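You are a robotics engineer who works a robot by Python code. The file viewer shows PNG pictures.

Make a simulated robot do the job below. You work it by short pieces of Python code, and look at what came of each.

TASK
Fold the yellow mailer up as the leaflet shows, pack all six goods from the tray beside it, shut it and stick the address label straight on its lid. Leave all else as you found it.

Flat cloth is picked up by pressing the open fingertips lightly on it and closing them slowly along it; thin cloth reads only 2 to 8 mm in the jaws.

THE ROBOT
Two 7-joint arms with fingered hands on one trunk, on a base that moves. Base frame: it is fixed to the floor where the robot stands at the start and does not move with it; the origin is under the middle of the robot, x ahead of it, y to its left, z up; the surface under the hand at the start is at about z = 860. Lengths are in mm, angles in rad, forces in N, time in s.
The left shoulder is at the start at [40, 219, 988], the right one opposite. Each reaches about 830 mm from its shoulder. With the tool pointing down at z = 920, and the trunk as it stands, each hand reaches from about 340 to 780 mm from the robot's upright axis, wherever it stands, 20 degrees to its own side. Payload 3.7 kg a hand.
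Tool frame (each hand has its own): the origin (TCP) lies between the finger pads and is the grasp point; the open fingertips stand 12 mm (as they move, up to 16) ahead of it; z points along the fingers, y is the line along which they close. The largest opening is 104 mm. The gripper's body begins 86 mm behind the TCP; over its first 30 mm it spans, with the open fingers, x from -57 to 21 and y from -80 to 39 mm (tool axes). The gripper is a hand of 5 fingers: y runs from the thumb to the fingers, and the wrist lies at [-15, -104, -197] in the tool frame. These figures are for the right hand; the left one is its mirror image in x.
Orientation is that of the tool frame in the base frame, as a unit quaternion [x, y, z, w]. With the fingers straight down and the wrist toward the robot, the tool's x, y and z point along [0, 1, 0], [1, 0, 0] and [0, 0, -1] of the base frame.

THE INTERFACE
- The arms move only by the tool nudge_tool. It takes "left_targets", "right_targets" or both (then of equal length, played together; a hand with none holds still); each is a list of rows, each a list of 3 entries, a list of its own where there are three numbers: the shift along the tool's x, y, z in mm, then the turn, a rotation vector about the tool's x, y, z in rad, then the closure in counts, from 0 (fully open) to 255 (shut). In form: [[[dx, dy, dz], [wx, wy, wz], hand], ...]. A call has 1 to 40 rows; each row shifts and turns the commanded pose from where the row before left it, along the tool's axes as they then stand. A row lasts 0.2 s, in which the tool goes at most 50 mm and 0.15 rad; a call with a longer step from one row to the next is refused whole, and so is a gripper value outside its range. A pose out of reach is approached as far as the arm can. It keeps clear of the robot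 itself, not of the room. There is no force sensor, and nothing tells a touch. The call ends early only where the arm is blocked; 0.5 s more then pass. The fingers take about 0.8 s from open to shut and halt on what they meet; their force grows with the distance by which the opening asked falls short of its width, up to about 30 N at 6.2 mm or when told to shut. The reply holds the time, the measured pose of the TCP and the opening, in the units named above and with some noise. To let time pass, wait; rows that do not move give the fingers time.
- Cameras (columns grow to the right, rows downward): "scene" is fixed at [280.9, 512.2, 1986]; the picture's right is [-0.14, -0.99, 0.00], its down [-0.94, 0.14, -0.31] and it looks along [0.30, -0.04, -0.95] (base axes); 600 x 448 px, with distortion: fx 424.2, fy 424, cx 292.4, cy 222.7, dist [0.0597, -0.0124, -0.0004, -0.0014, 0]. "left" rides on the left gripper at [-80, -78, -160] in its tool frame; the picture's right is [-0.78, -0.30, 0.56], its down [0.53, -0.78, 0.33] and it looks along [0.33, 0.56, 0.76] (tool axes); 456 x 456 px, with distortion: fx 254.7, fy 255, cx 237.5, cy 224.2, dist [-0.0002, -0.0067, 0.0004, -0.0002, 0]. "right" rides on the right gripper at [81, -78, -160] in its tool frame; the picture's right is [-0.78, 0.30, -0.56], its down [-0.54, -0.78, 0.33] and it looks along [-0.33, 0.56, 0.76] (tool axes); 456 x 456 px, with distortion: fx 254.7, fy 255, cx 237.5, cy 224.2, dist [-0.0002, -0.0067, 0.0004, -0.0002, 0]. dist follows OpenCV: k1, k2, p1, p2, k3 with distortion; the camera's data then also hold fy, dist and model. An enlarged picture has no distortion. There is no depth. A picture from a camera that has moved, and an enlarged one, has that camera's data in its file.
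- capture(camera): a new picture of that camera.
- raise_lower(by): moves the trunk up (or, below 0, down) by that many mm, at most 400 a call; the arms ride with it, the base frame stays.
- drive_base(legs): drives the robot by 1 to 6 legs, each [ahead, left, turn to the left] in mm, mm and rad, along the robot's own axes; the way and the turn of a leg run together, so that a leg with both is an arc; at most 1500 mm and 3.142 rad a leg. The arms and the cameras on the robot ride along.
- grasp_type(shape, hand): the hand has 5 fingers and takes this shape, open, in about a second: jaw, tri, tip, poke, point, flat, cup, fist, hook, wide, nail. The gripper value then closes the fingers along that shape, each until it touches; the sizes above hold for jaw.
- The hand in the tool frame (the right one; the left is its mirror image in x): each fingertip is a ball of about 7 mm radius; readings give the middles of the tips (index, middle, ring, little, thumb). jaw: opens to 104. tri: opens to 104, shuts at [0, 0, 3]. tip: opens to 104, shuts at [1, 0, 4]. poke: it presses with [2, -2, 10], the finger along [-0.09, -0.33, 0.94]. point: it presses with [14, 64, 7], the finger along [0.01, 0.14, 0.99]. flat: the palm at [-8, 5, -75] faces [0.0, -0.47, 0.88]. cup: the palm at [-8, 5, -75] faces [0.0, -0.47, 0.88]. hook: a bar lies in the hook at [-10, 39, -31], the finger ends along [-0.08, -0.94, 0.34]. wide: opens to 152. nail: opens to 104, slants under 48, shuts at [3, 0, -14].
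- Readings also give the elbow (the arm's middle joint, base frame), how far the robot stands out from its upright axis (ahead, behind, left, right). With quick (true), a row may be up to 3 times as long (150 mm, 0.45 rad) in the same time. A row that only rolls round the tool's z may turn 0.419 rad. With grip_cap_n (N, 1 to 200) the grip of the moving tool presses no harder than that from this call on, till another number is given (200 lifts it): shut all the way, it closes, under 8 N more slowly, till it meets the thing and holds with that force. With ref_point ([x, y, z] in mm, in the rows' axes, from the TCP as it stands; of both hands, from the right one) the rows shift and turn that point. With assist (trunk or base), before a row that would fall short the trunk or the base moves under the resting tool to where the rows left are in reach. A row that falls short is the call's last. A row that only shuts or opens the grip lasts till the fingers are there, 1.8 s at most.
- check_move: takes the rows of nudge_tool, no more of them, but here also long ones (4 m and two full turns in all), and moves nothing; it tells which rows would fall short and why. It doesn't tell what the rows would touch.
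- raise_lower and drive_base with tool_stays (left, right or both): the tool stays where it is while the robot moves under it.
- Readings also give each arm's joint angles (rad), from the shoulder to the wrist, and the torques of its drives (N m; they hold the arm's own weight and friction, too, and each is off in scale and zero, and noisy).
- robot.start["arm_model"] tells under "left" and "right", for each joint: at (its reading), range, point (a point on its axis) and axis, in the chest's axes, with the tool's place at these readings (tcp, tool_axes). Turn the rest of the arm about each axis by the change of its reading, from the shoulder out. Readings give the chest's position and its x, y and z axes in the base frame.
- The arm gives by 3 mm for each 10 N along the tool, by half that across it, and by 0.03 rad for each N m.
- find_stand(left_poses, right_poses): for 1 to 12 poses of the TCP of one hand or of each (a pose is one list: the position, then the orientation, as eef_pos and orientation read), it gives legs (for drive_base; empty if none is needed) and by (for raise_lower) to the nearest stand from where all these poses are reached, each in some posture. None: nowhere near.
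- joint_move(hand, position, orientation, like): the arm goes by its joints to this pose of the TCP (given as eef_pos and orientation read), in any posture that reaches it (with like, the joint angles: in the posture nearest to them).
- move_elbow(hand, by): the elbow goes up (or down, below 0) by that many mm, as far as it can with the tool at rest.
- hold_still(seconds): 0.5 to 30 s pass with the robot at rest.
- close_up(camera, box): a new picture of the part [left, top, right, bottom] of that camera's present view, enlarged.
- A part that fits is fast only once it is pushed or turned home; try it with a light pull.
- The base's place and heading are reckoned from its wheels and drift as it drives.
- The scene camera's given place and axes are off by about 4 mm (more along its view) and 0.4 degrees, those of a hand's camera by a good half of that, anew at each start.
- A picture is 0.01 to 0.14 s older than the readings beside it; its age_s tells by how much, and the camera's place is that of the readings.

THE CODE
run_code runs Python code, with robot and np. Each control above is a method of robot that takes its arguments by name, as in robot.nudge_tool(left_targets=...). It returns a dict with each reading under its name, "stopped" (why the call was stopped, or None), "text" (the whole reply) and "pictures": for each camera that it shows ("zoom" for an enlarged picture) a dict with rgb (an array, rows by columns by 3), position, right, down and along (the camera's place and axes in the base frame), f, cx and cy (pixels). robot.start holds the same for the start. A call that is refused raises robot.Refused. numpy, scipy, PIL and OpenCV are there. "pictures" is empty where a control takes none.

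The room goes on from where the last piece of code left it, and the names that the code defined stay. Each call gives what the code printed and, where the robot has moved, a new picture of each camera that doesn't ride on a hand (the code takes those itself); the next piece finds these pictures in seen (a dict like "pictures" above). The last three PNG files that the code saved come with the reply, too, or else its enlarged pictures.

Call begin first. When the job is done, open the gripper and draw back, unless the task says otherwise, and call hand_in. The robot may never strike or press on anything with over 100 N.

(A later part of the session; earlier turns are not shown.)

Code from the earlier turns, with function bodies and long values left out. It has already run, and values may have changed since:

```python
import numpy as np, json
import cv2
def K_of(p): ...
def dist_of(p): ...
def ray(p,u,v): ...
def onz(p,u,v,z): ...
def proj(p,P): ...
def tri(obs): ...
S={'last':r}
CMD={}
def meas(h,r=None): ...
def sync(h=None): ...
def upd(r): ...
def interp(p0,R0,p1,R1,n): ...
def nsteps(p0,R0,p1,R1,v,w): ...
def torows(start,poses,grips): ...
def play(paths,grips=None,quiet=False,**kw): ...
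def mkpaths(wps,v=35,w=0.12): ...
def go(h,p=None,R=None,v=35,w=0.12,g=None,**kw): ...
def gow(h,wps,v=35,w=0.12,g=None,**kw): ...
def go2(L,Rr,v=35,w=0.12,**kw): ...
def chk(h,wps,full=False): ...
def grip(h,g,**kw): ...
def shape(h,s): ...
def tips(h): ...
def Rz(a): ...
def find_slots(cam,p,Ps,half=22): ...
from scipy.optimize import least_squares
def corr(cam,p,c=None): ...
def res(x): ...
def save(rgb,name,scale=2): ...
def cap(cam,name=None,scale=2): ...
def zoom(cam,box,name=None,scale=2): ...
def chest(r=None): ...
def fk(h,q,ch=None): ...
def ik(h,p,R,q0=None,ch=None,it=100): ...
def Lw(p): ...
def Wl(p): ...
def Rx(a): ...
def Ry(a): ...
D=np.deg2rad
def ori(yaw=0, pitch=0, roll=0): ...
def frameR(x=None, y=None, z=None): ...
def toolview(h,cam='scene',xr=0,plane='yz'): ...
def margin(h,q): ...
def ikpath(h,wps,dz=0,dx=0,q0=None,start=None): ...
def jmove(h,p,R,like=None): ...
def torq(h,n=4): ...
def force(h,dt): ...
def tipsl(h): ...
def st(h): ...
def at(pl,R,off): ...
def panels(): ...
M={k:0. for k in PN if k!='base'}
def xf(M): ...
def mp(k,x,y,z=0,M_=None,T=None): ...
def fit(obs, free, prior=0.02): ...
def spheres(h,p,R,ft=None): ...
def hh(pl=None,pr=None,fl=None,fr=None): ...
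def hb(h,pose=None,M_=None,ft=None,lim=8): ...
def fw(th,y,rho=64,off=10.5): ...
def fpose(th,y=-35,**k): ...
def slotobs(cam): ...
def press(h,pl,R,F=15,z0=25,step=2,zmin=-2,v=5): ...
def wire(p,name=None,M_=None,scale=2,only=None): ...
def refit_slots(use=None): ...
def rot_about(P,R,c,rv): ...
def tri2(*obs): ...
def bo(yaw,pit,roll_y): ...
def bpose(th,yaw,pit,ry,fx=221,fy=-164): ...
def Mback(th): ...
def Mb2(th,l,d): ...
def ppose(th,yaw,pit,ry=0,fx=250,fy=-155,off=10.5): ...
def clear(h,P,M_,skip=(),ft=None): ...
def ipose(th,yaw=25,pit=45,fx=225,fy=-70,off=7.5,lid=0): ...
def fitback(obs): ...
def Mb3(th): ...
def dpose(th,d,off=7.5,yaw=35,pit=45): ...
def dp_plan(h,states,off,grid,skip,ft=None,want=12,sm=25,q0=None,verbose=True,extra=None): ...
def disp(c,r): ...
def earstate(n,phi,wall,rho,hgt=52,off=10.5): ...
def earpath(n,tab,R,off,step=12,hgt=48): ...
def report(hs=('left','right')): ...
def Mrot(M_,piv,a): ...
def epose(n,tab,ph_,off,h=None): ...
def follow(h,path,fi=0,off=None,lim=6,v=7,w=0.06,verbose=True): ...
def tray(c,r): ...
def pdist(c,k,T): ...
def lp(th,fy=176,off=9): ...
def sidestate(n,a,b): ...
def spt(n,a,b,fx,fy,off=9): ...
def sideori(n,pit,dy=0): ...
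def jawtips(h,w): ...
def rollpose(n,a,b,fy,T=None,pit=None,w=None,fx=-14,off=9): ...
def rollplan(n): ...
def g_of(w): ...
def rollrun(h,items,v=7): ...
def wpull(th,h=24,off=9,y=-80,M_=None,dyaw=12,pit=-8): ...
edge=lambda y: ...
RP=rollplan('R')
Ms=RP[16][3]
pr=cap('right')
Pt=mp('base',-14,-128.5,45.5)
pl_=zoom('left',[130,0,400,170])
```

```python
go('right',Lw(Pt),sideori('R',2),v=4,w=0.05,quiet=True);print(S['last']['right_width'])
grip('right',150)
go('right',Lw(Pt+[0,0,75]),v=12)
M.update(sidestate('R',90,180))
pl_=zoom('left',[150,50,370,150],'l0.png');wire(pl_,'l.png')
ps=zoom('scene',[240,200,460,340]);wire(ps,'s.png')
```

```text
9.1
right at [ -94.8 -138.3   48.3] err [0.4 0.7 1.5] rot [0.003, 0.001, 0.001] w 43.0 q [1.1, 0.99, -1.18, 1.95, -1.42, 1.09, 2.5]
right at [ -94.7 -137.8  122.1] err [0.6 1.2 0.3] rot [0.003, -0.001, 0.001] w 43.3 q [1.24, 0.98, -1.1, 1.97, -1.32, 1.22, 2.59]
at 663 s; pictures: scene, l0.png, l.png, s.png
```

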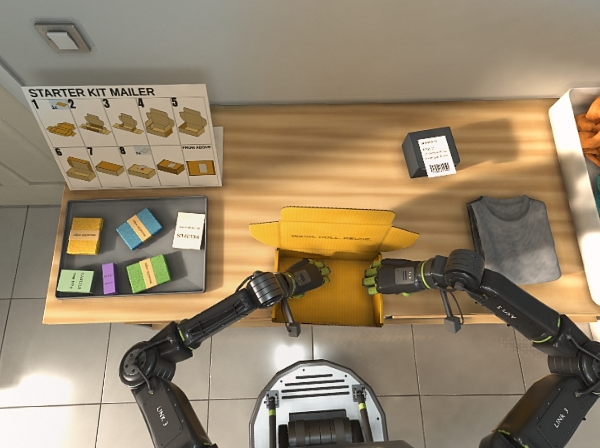

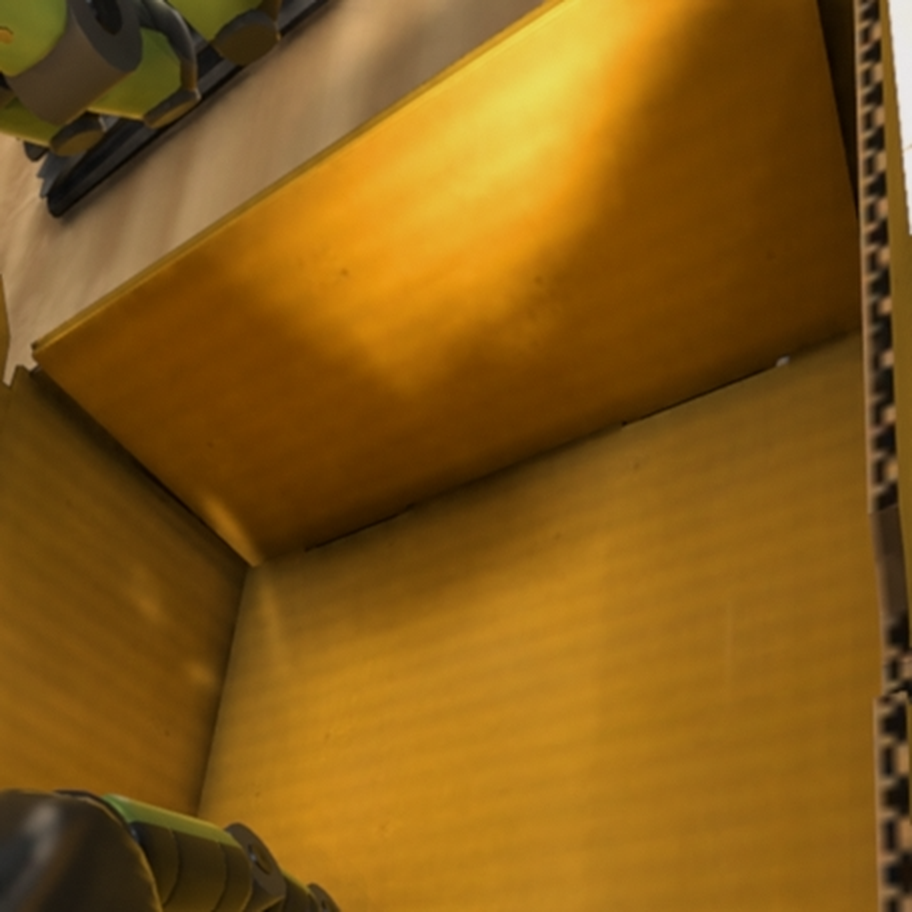

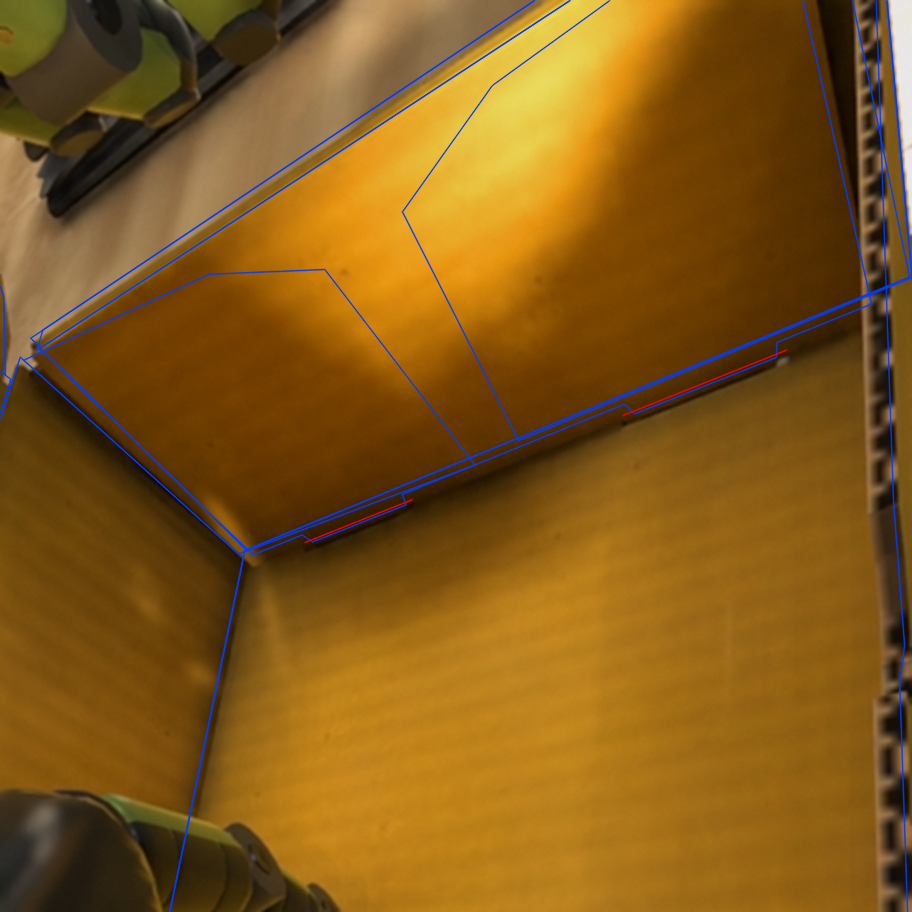

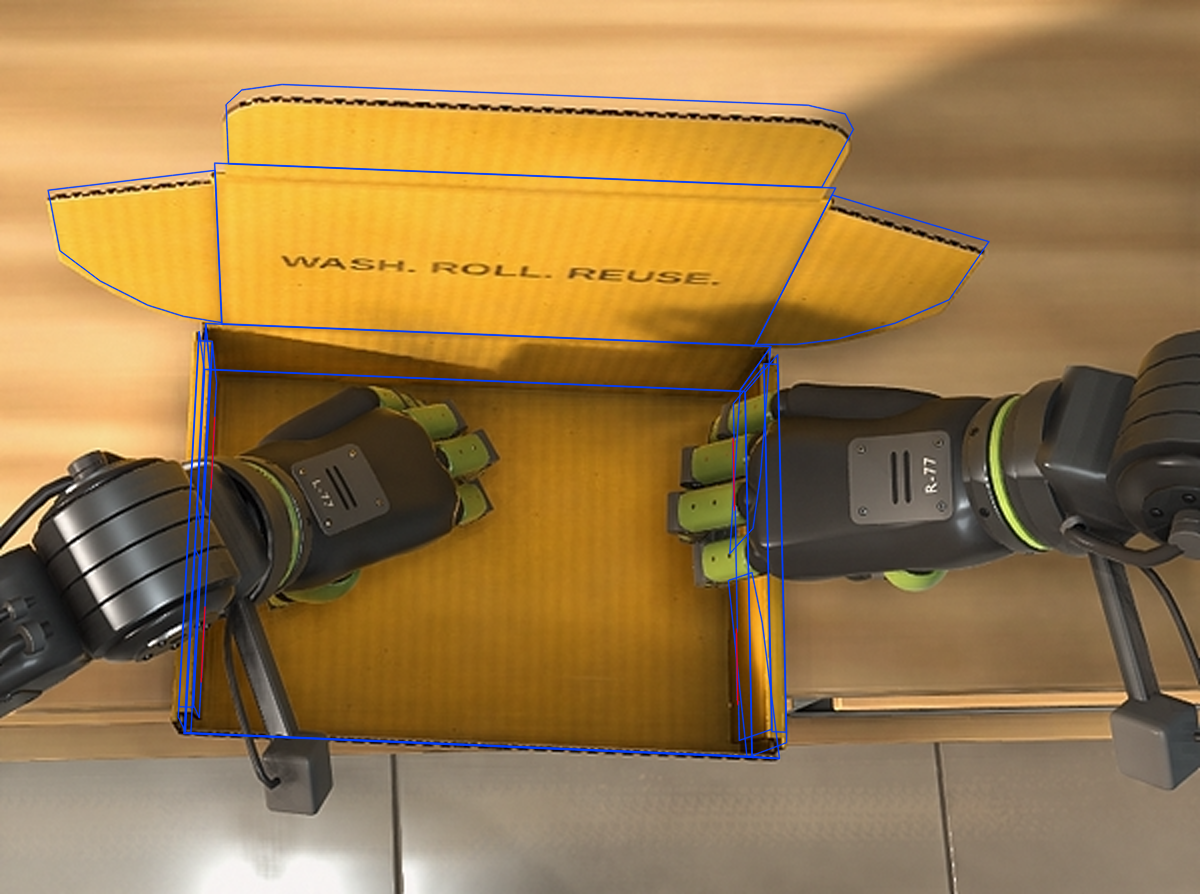

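```python
M['y']+=1.2
p,R=CMD['left'];pl=Wl(p)
go('left',Lw([pl[0],pl[1],22]),v=8,quiet=True)
go('left',Lw([pl[0]-8,pl[1],125]),v=20,quiet=True)
PL=mp('base',-14,130,52);PR=mp('base',-14,-130,52)
wl=[(Lw(PL+[0,0,70]),sideori('L',0))]
for q,e,w in ikpath('left',wl+[(Lw(PL),sideori('L',0)),(Lw(PL+[45,0,0]),ori(-90,0))]): print(np.round(q,2),round(e,3),round(w,3))
print([hb('left',P) for P in interp(*CMD['left'],*wl[0],4)])
gow('left',wl,v=25,g=150)
print(S['last']['text'])
```

```text
[ 1.2  0.7 -1.   1.8  1.8 -1.4 -0.7] 0.0 0.0
[ 1.1  0.7 -1.   1.8  1.7 -1.4 -0.8] 0.0 0.0
[ 1.1  0.7 -1.   1.6  1.7 -1.3 -0.8] 0.0 0.0
[{}, {}, {}, {}]
left at [-71.3 119.3 125.1] err [-2.7  0.1  1.8] rot [-0.008, -0.002, -0.001] w 41.8 q [1.19, 0.74, -0.97, 1.78, 1.79, -1.46, -0.71]
clock: 666.9
left_eef_pos: [442.7, 525.8, 985.1]
left_orientation: [0.995, -0.095, 0.001, 0.004]
left_width: 41.8
left_shape: jaw
left_fingertips: [[-5.2, 28.0, 4.2], [11.3, 28.3, 4.9], [27.2, 29.1, -0.1], [41.6, 31.8, -13.1], [0.5, -27.6, 3.8]]
left_joint angles: [1.19, 0.742, -0.967, 1.782, 1.787, -1.457, -0.707]
left_joint torques: [11.65, 1.65, 6.78, 0.39, 0.37, 0.44, 0.12]
left_elbow: [311.1, 848.2, 1080.4]
right_eef_pos: [398.4, 271.7, 982.2]
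right_orientation: [0.096, 0.995, 0.017, 0.001]
right_width: 43.3
right_shape: jaw
right_fingertips: [[6.0, 27.4, 4.3], [-11.2, 28.0, 4.0], [-26.7, 28.8, 0.2], [-41.9, 31.2, -11.3], [0.8, -29.9, 3.1]]
right_joint angles: [1.244, 0.984, -1.103, 1.974, -1.319, 1.225, 2.595]
right_joint torques: [10.49, 0.26, 5.53, 1.2, 0.23, -0.96, -0.05]
right_elbow: [188.2, -41.1, 1104.2]
left joints allow a turn about the tool's z of: [2.443, -3.316]
trunk travel left (down, up): [-399.0, 72.0]
robot x, y, heading: [8.0, 451.9, -0.078]
stands out: [509.0, 345.0, 499.0, 548.0]
chest position: [7.0, 448.7, 1159.5]
chest axes: [[0.9966, -0.0818, -0.0021], [0.0818, 0.9966, 0.0001], [0.0021, -0.0003, 1.0]]
at 667 s; pictures: scene
```

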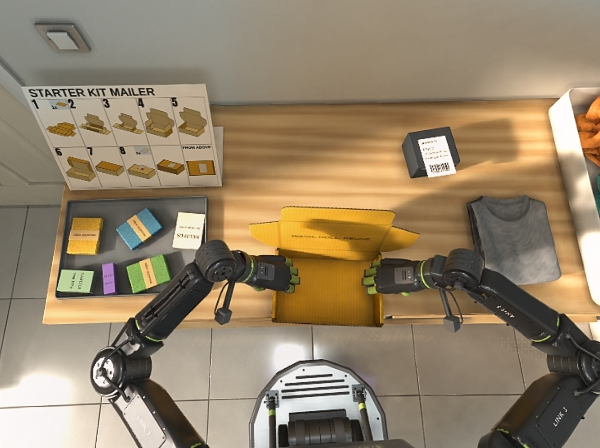

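```python
PL=mp('base',-14,130,54);PR=mp('base',-14,-130,54)
play(mkpaths({'left':[(Lw(PL),sideori('L',0))],'right':[(Lw(PR),sideori('R',0))]},12,0.1))
play({'left':[CMD['left']],'right':[CMD['right']]},{'left':255,'right':255},grip_cap_n=12)
st('left');st('right')
M0=dict(M)
M.update(x=-25,y=-5,yaw=-1.0)
PL=mp('base',-14,130,55);PR=mp('base',-14,-130,55)
play(mkpaths({'left':[(Lw(PL),sideori('L',0))],'right':[(Lw(PR),sideori('R',0))]},6,0.03))
play({'left':[CMD['left']],'right':[CMD['right']]},{'left':150,'right':150})
play(mkpaths({'left':[(Lw(PL+[0,0,75]),None)],'right':[(Lw(PR+[0,0,75]),None)]},15,0.1))
ps=zoom('scene',[240,190,460,330]);wire(ps,'s.png')
pr=cap('right');wire(pr,'r.png')
pl_=cap('left');wire(pl_,'l.png')
```

```text
left at [-71.3 119.6  57.5] err [-2.7  0.4  2.2] rot [-0.004, 0.002, 0.001] w 41.8 q [1.05, 0.75, -1.01, 1.77, 1.69, -1.35, -0.8]
right at [ -94.3 -137.3   54.4] err [ 1.1  2.1 -0.9] rot [-0.0, -0.0, 0.001] w 43.3 q [1.13, 0.98, -1.19, 1.97, -1.44, 1.12, 2.55]
left at [-70.8 118.8  58.8] err [-2.2 -0.5  3.5] rot [-0.008, 0.0, -0.009] w 2.9 q [1.05, 0.75, -1.01, 1.77, 1.7, -1.35, -0.81]
right at [ -94.5 -135.3   55.3] err [0.9 4.1 0. ] rot [-0.0, -0.002, 0.005] w 2.3 q [1.13, 0.97, -1.19, 1.96, -1.44, 1.12, 2.54]
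left tcp [-70.8 118.8  58.8] cmd [-68.6 119.3  55.3] rot [-0.008, 0.0, -0.009] w 2.9 tips [[-78, 111, 55], [-61, 109, 54], [-44, 107, 58], [-29, 108, 70], [-69, 130, 55]]
right tcp [ -94.5 -135.3   55.3] cmd [ -95.4 -139.3   55.3] rot [-0.0, -0.002, 0.005] w 2.3 tips [[-101, -129, 50], [-83, -130, 52], [-67, -131, 55], [-52, -133, 67], [-95, -148, 52]]
left at [-39.2 123.5  59.3] err [-2.5 -1.7  3. ] rot [-0.006, 0.004, -0.013] w 3.5 q [1.07, 0.71, -1.0, 1.66, 1.68, -1.35, -0.8]
right at [ -40.5 -130.7   56.8] err [0.8 4.  0.5] rot [0.006, 0.004, 0.003] w 1.2 q [1.18, 0.83, -1.18, 1.69, -1.36, 1.22, 2.33]
left at [-39.2 124.6  59. ] err [-2.5 -0.6  2.7] rot [-0.006, 0.002, -0.003] w 43.9 q [1.07, 0.72, -1.0, 1.66, 1.67, -1.35, -0.79]
right at [ -39.6 -134.5   57.6] err [1.6 0.3 1.3] rot [0.004, 0.0, -0.001] w 42.3 q [1.18, 0.83, -1.18, 1.69, -1.36, 1.23, 2.33]
left at [-39.2 125.4 135.6] err [-2.4  0.2  4.3] rot [-0.006, 0.002, -0.003] w 43.9 q [1.21, 0.7, -0.94, 1.67, 1.75, -1.48, -0.7]
right at [ -39.8 -133.9  131.8] err [1.5 0.8 0.5] rot [0.004, 0.0, -0.001] w 42.3 q [1.31, 0.82, -1.12, 1.7, -1.29, 1.35, 2.42]
at 677 s; pictures: scene, s.png, r.png, l.png
```

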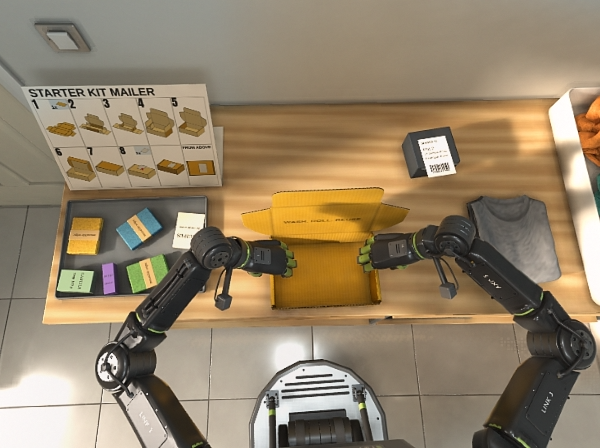

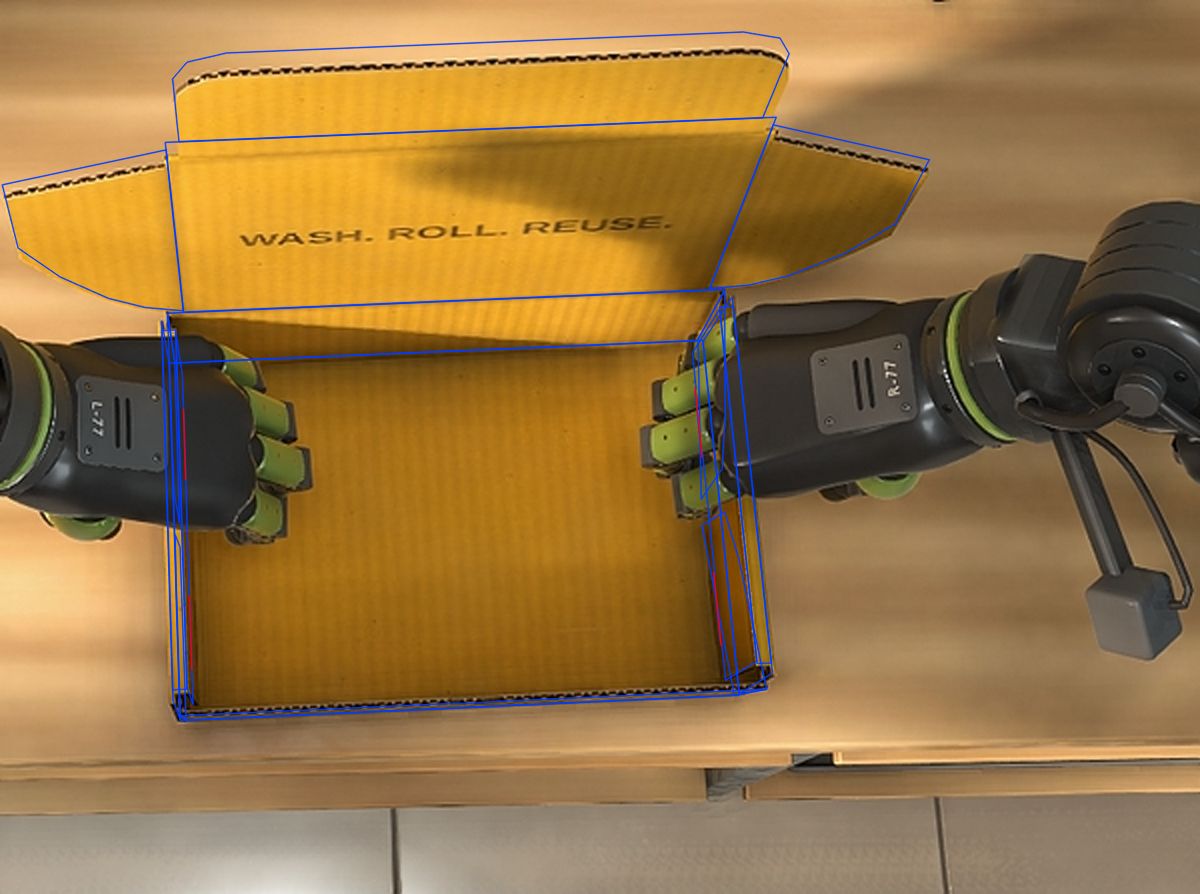

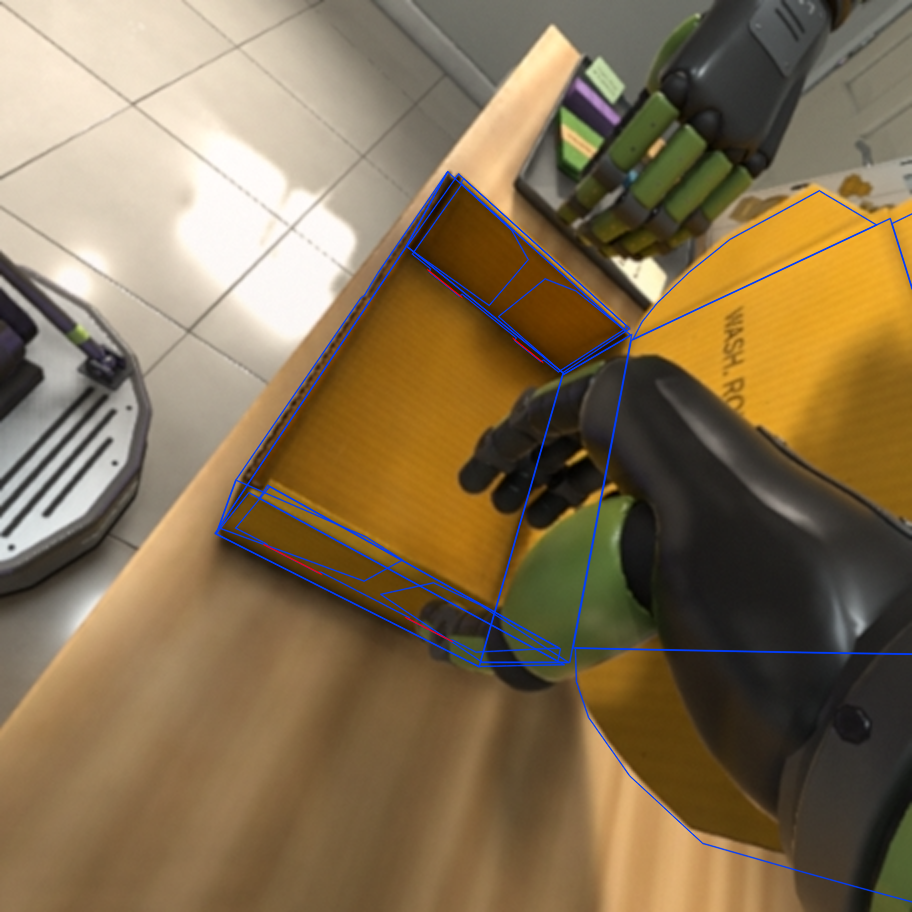

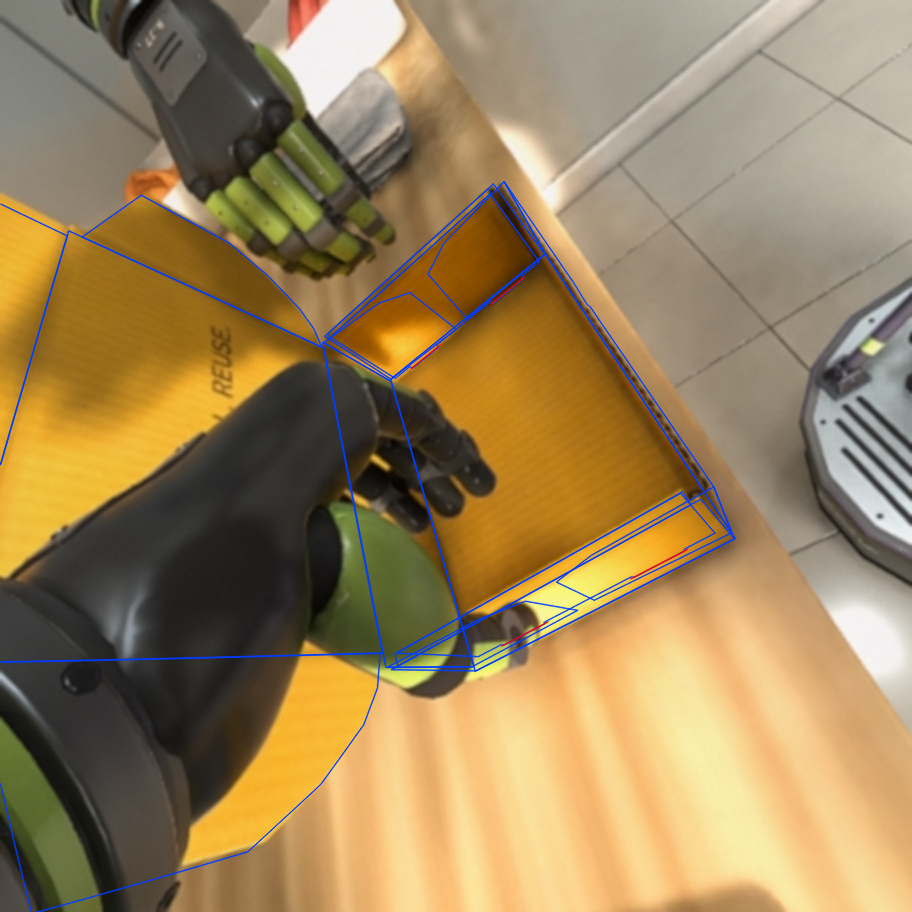

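```python
play(mkpaths({'left':[(Lw([-110,170,190]),ori(-45,0))],'right':[(Lw([-130,-260,190]),ori(50,0))]},30,0.12))
ps=zoom('scene',[240,190,460,330]);wire(ps,'s.png')
pt=zoom('scene',[50,190,215,305],'t.png')
pl_=cap('left','l.png')
```

```text
left at [-110.9  171.4  192.5] err [-0.9  1.4  2.5] rot [-0.004, -0.002, -0.006] w 43.9 q [1.25, 1.05, -0.85, 2.24, 1.5, -1.4, 0.35]
right at [-127.9 -259.7  190.9] err [2.1 0.3 0.9] rot [-0.0, -0.0, 0.006] w 42.3 q [1.63, 1.45, -1.3, 2.17, -1.29, 1.19, 3.0]
at 679 s; pictures: scene, s.png, t.png, l.png
```

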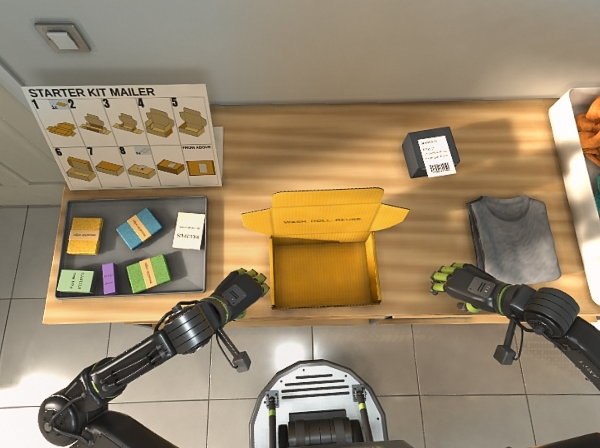

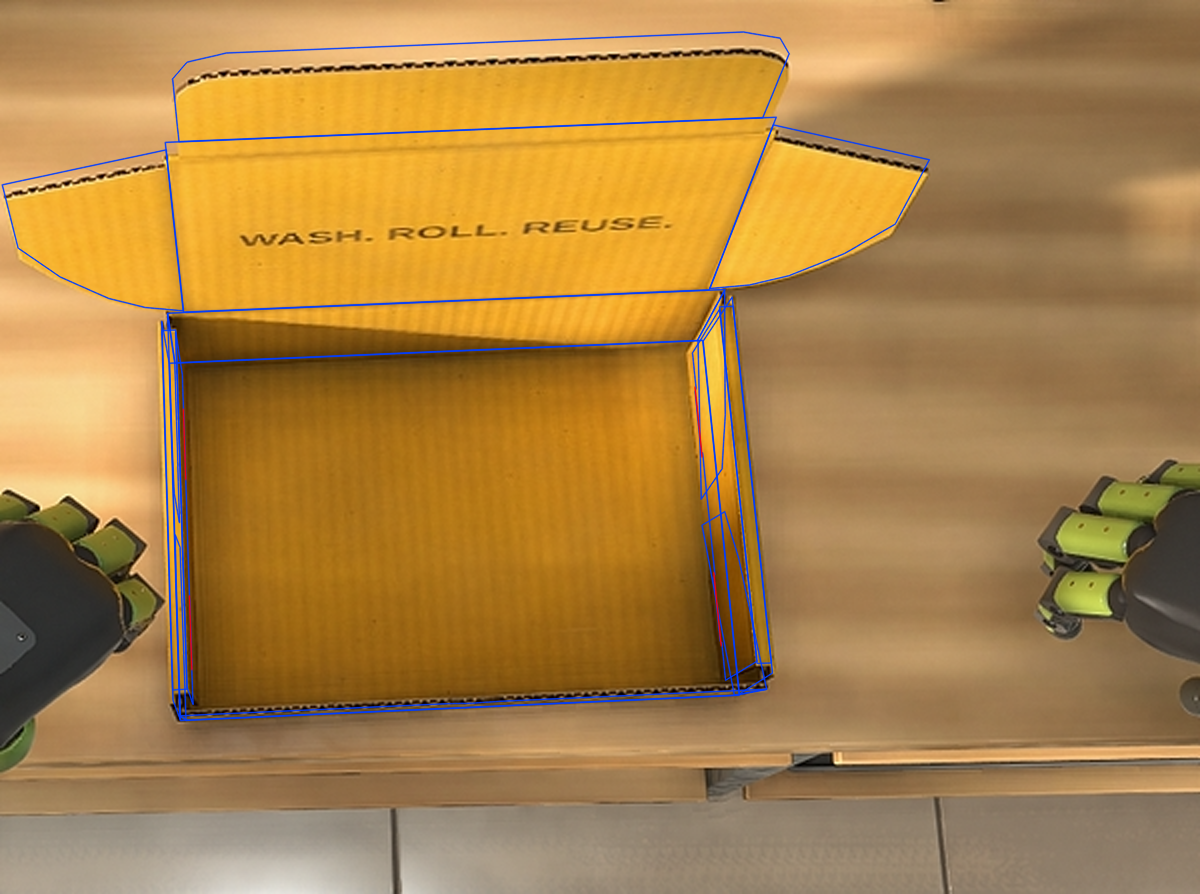

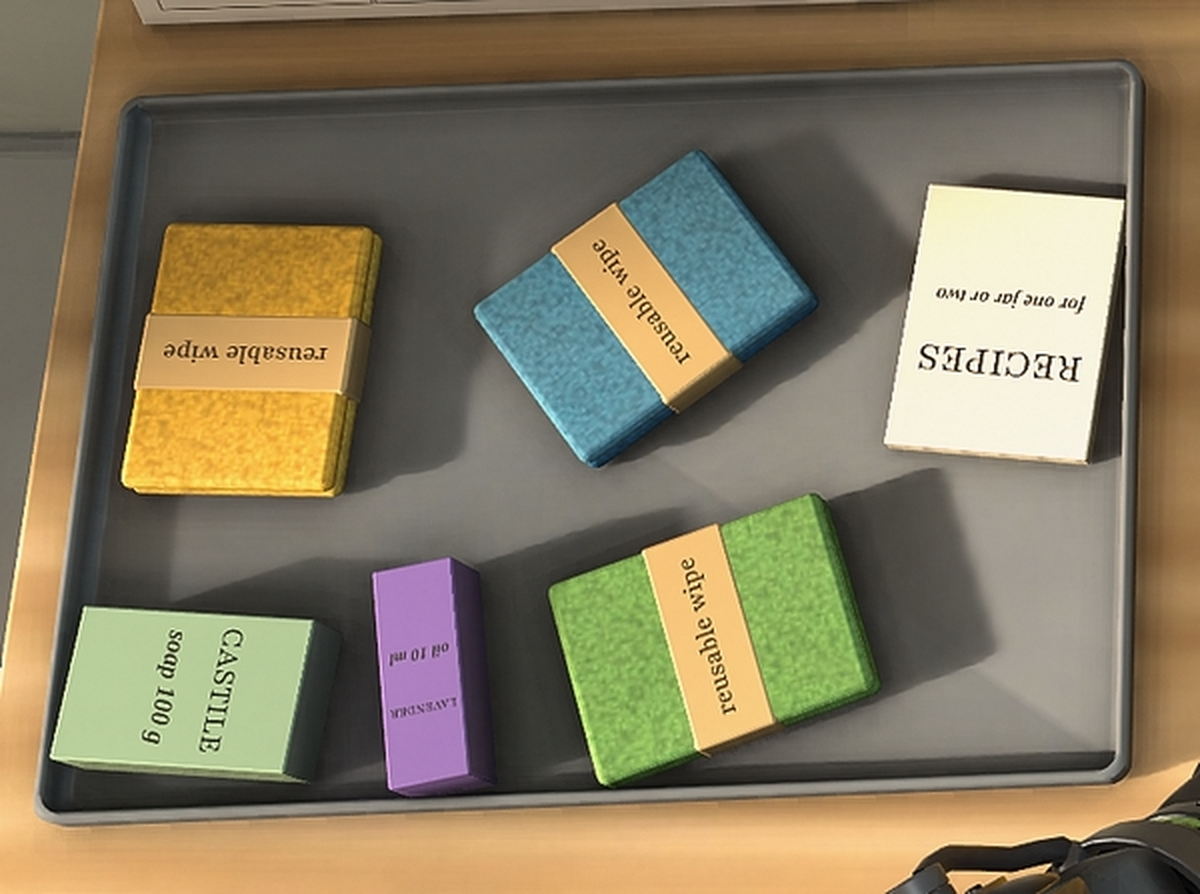

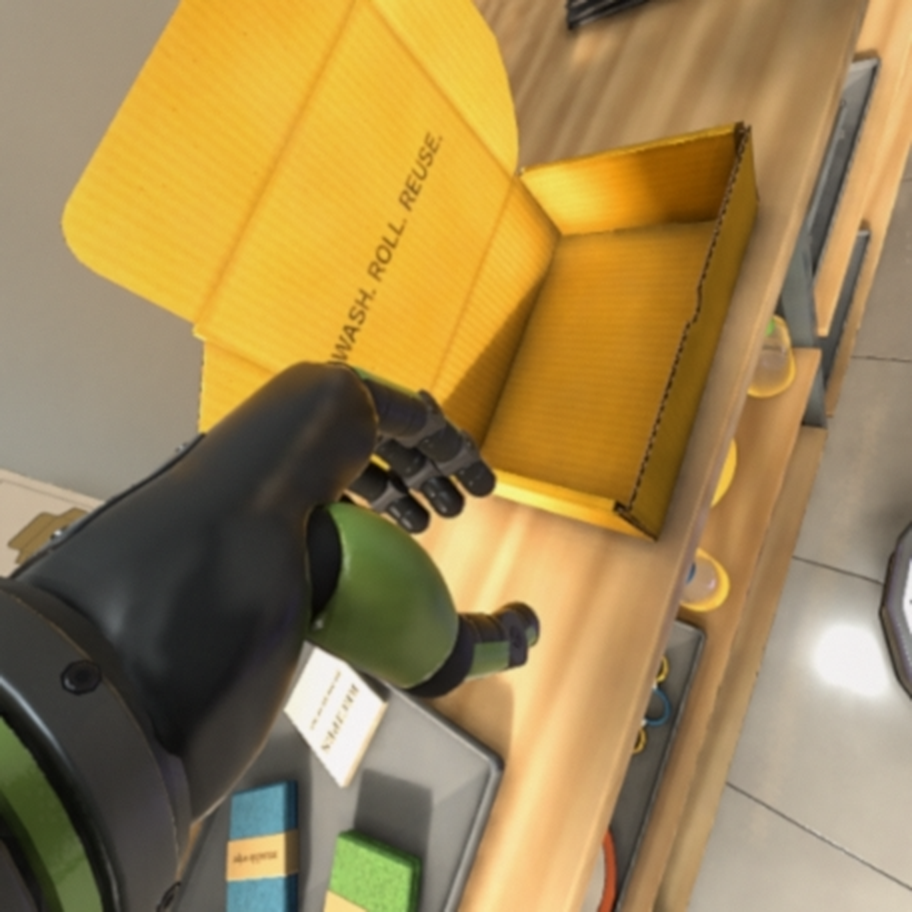

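```python
fit([(ps,166,156,'lid',335.5,123.5),(ps,5,197,'dustL',305,192.5),(ps,927,170,'dustR',305,-192.5),(ps,775,133,'dustR',329,-123.5),(ps,225,74,'tuck',409,97),(ps,745,51,'tuck',409,-97),(ps,182,714,'front',-164.5,131),(ps,768,685,'front',-164.5,-131),(ps,688,348,'base',86.5,-126,1.5),
 (pl_,563,234,'base',86.5,-126,1.5),(pl_,657,540,'base',-89.5,135,-1.3),(pl_,748,127,'front',-164.5,-131),(pl_,193,331,'lid',335.5,123.5)],['x','y','yaw','lid','tuck','dustL','dustR','front','back'],prior=0.1)
jmove('right',Lw([-150,-330,210]),ori(25,0),like=[1.5,1.2,-1.2,2.1,1.6,-1.3,0])
r=upd(robot.drive_base(legs=[[0,170,0]]));print(r['stopped'],r['robot x, y, heading']);sync()
print(Wl(CMD['left'][0]),Wl(CMD['right'][0]))
go('left',Lw([40,420,170]),ori(0,0),g=0)
pa=cap('left','l.png')
```

```text
{'x': -25.4, 'y': -5.5, 'yaw': -0.9, 'lid': 4.8, 'tuck': 0.1, 'dustL': 2.3, 'dustR': 7.0, 'front': 87.3, 'back': 81.7} res [0.7 0.9 1.5 0.7 1.  0.6 1.6 0.8 2.5 1.9 4.5 2.5 0.9]
None [1.312, 1.698, -0.902, 2.239, 1.756, -1.229, 0.169]
right at [-150.2 -329.5  210.3] err [-0.2  0.5  0.3] rot [0.006, -0.001, -0.001] w 42.6 q [1.31, 1.7, -0.9, 2.24, 1.76, -1.23, 0.17]
None [19.5, 621.0, -0.076]
[-112.5  344.   193.4] [-148.3 -157.5  210.5]
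left at [ 39.9 419.9 168.8] err [-0.1 -0.1 -1.2] rot [0.009, -0.002, -0.002] w 96.2 q [1.31, 0.88, -0.99, 1.83, 1.01, -1.54, 0.78]
at 687 s; pictures: scene, l.png
```

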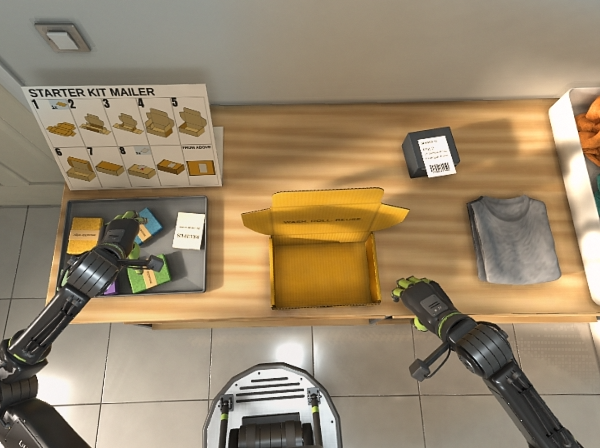

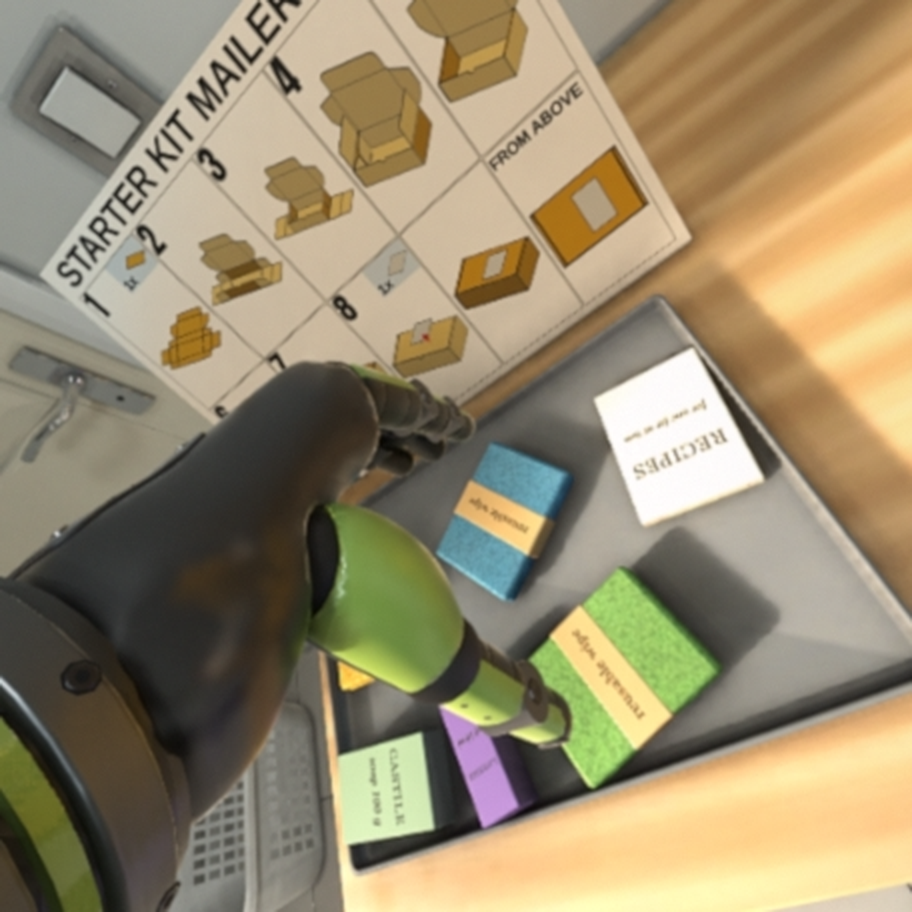

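```python
M.update(back=87,lid=-2)
cor={'blue':[((697,149),(493,443)),((817,298),(572,476)),((590,462),(508,597)),((473,309),(436,553))],
'book':[((929,184),(594,399)),((1124,199),(692,349)),((1088,460),(763,478)),((884,444),(644,524))],
'green':[((812,493),(620,568)),((868,690),(718,670)),((600,782),(591,788))],
'oil':[((389,790),(483,826)),((470,776),(522,810))],
'soap':[((314,619),(420,733)),((283,774),(436,829)),((51,757),(344,843))]}
for k,v in cor.items():
    print(k,[(np.round(x,1).tolist(),np.round(e,1).tolist()) for x,e in [tri2((pt,*a),(pa,*b)) for a,b in v]])
print('rim',tri2((pt,1135,68),(pa,658,297)),tri2((pt,45,812),(pa,352,868)))
print('floor corner',tri2((pt,1112,752),(pa,912,660)))
pz=zoom('left',[150,330,330,456],'z.png')
```

```text
blue [([189.5, 462.8, 13.2], [0.4, 0.4]), ([130.5, 418.5, 6.5], [0.4, 0.4]), ([72.2, 496.3, 13.4], [1.2, 1.2]), ([131.1, 541.3, 16.3], [0.2, 0.2])]
book [([170.2, 376.5, 13.4], [0.1, 0.1]), ([160.6, 304.7, 11.7], [0.0, 0.0]), ([61.7, 317.8, 11.6], [0.4, 0.4]), ([67.1, 386.9, 27.7], [0.4, 0.4])]
green [([50.2, 411.5, 29.7], [0.4, 0.4]), ([-17.5, 393.5, 13.8], [1.3, 1.3]), ([-45.4, 486.9, 13.8], [0.6, 0.6])]
oil [([-44.8, 556.9, 23.6], [0.3, 0.3]), ([-43.1, 527.3, 25.8], [1.1, 1.1])]
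soap [([16.2, 585.6, 27.2], [0.1, 0.1]), ([-37.2, 594.6, 21.3], [0.5, 0.5]), ([-26.1, 675.0, 23.0], [0.0, 0.0])]
rim (array([212.3, 300.6,  13. ]), [0.38, 0.38]) (array([-42.4, 681.1,  12.6]), [1.05, 1.05])
floor corner (array([-42.9, 312.3,  -4.2]), [0.43, 0.43])
at 689 s; pictures: z.png
```

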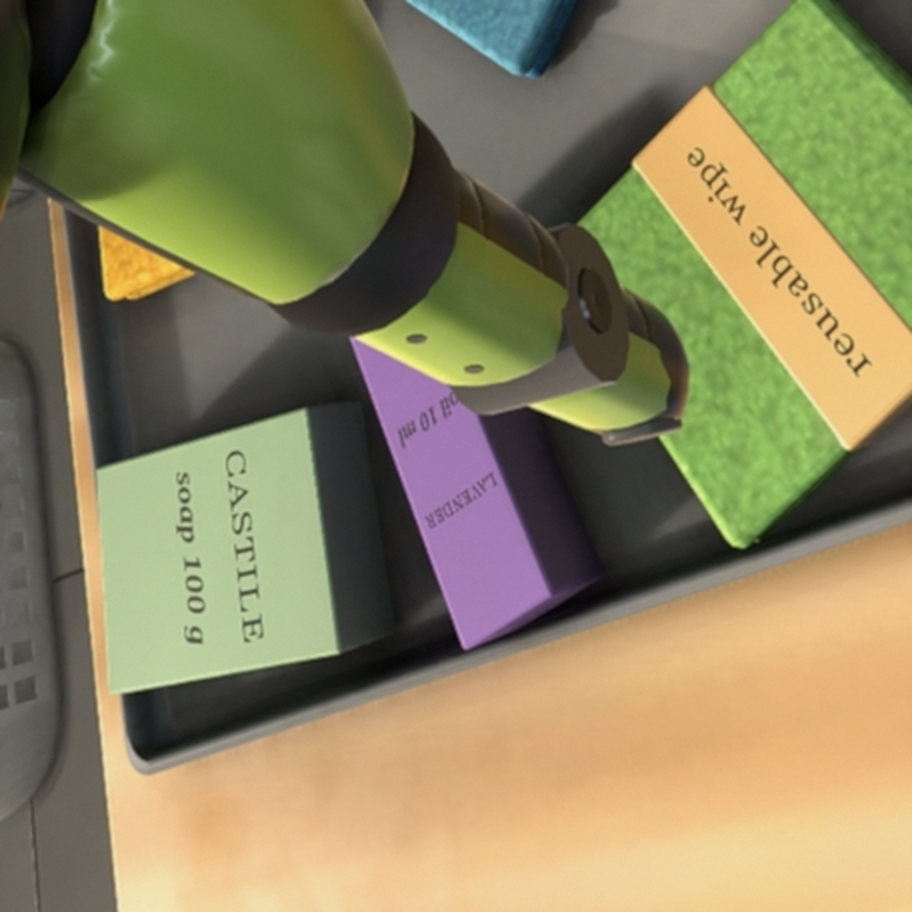

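```python
go('left',Lw([-50,620,90]),ori(-10,20))
pb=cap('left','l.png')
```

```text
left at [-49.6 620.2  88.3] err [ 0.4  0.2 -1.7] rot [0.005, 0.002, 0.003] w 96.2 q [0.84, 1.74, -1.13, 1.96, 1.34, -0.28, 0.25]
at 694 s; pictures: scene, l.png
```

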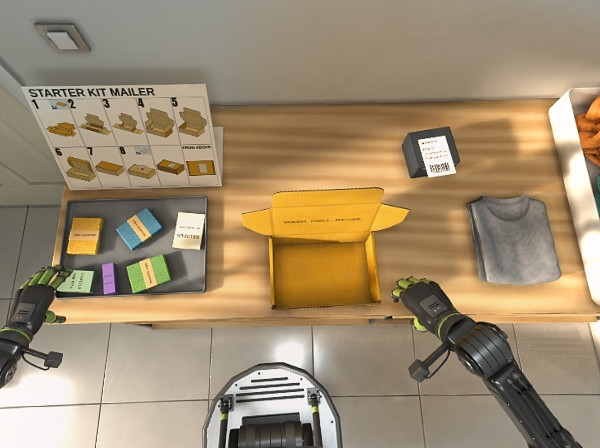

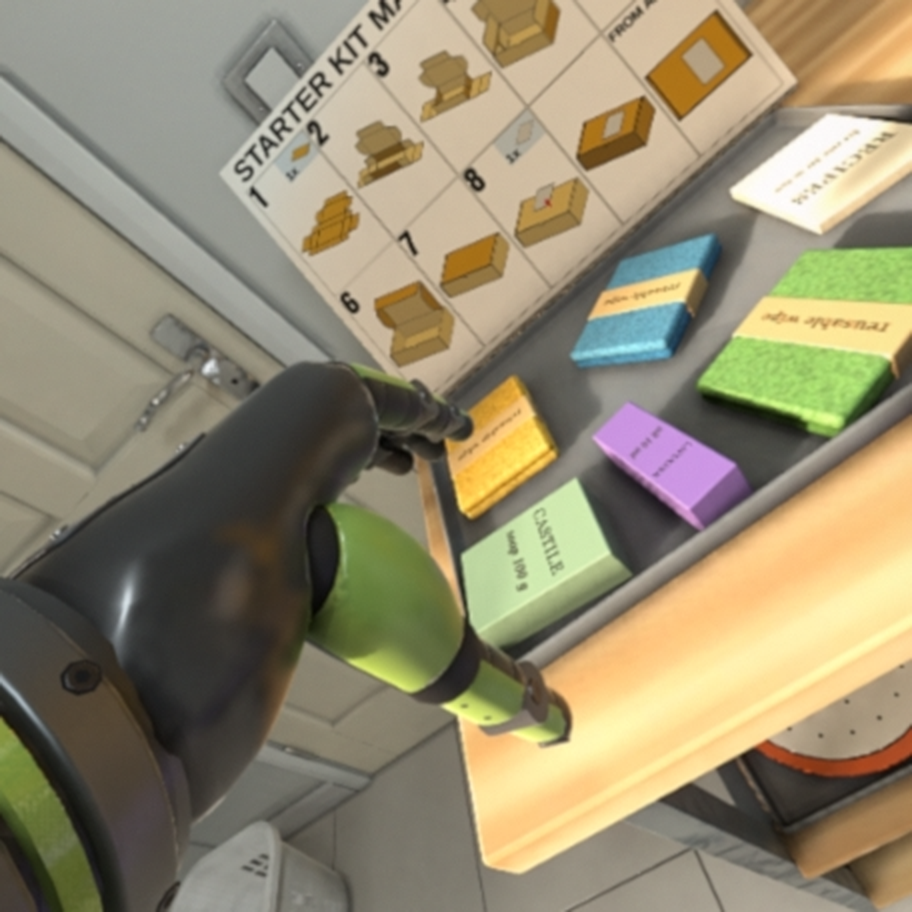

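```python
def gcorner(G,i,top=True):
    sx,sy=[(1,1),(1,-1),(-1,-1),(-1,1)][i]
    v=Rz(D(G['a'])).apply([sx*G['L']/2,sy*G['W']/2,0]);return np.array([G['x'],G['y'],G['z'] if top else G['z0']])+v
def gfit(obs,G):
    keys=['x','y','a','L','W','z']
    def f(x):
        G2=dict(G,**dict(zip(keys,x)));out=[]
        for p,u,v,i in obs:
            oo,d=ray(p,(u+.5)/2-.5,(v+.5)/2-.5);out+=list(np.cross(Lw(gcorner(G2,i))-oo,d))
        return out
    s=least_squares(f,[G[k] for k in keys]);G.update(zip(keys,[float(a) for a in s.x]))
    print({k:round(G[k],1) for k in keys},np.round(np.linalg.norm(s.fun.reshape(-1,3),axis=1),1));return G
def gwire(p,name,GG,scale=2,im=None):
    if im is None: im=cv2.resize(p['rgb'],None,fx=scale,fy=scale,interpolation=cv2.INTER_CUBIC)
    for G in GG:
        V=[gcorner(G,i) for i in range(4)];B=[gcorner(G,i,False) for i in range(4)]
        for a,b in list(zip(V,V[1:]+V[:1]))+list(zip(V,B)):
            Pw=np.array([Lw(a),Lw(b)]);d=Pw-p['position']
            if ((d@p['along'])/np.linalg.norm(d,axis=1)).min()<0.5: continue
            uv=(proj(p,Pw)+0.5)*scale-0.5
            cv2.polylines(im,[np.round(uv*8).astype(np.int32)],False,(255,0,0),1,cv2.LINE_AA,3)
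    if name: save(im,name,1)
    return im
GD={}
# corners: 0 far-left,1 far-right,2 near-right,3 near-left for a=0 (L along x)
GD['yellow']=gfit([(pt,165,225,0),(pt,372,228,1),(pt,332,490,2),(pt,121,485,3),(pb,516,376,1),(pb,553,446,2),(pb,464,510,3)],dict(x=110,y=620,a=0,L=95,W=72,z=20,z0=3))
GD['blue']=gfit([(pt,697,149,0),(pt,817,298,1),(pt,590,462,2),(pt,473,309,3),(pb,619,262,0),(pb,716,235,1),(pb,670,349,2),(pb,571,355,3),(pa,493,443,0),(pa,436,553,3)],dict(x=130,y=480,a=-55,L=95,W=72,z=20,z0=3))
GD['book']=gfit([(pt,929,184,0),(pt,1124,199,1),(pt,1088,460,2),(pt,884,444,3),(pb,729,191,0),(pb,830,114,1),(pb,817,225,3),(pa,594,399,0),(pa,692,349,1),(pa,763,478,2)],dict(x=115,y=345,a=-7,L=100,W=72,z=15,z0=3))
GD['green']=gfit([(pt,812,493,0),(pt,868,690,1),(pt,600,782,2),(pt,548,590,3),(pb,805,249,0),(pb,838,424,2),(pb,697,383,3),(pa,620,568,0)],dict(x=5,y=450,a=-72,L=95,W=72,z=20,z0=3))
GD['oil']=gfit([(pt,371,573,0),(pt,449,558,1),(pt,470,776,2),(pt,389,790,3),(pb,592,438,0),(pb,628,403,1),(pb,737,465,2),(pb,692,505,3),(pz,465,648,3),(pz,551,599,2)],dict(x=-5,y=545,a=10,L=80,W=30,z=30,z0=3))
GD['soap']=gfit([(pt,314,619,0),(pt,283,774,1),(pt,51,757,2),(pt,84,606,3),(pb,577,479,0),(pb,613,551,1),(pb,461,553,3),(pz,307,408,0),(pz,337,654,1),(pz,111,693,2),(pz,97,468,3)],dict(x=-5,y=630,a=-97,L=80,W=55,z=30,z0=3))
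gwire(pb,'l.png',GD.values());gwire(pt,'t.png',GD.values());gwire(pa,'a.png',GD.values())
```

```text
{'x': 117.6, 'y': 620.5, 'a': -4.1, 'L': 98.4, 'W': 75.0, 'z': 17.8} [1.4 0.2 0.7 1.3 0.6 1.1 2.4]
{'x': 128.8, 'y': 478.5, 'a': -53.7, 'L': 97.5, 'W': 75.8, 'z': 17.6} [0.4 1.1 0.6 0.6 2.3 1.3 2.8 2.  1.7 0. ]
{'x': 115.9, 'y': 347.6, 'a': -8.2, 'L': 99.5, 'W': 73.8, 'z': 13.0} [0.3 0.5 0.8 0.4 0.5 0.6 0.8 0.6 0.9 0.3]
{'x': 2.6, 'y': 449.4, 'a': -73.2, 'L': 96.6, 'W': 74.1, 'z': 20.9} [0.8 0.8 0.6 0.9 0.7 1.2 1.6 0.7]
{'x': -6.0, 'y': 544.9, 'a': 9.2, 'L': 77.4, 'W': 26.5, 'z': 31.5} [0.9 0.  1.2 1.5 0.4 0.6 0.4 1.8 1.3 0.8]
{'x': -5.8, 'y': 627.6, 'a': -97.1, 'L': 81.2, 'W': 53.6, 'z': 28.3} [1.1 1.1 0.9 1.4 0.5 1.5 1.2 0.7 0.3 1.4 0.9]
at 694 s; pictures: l.png, t.png, a.png
```

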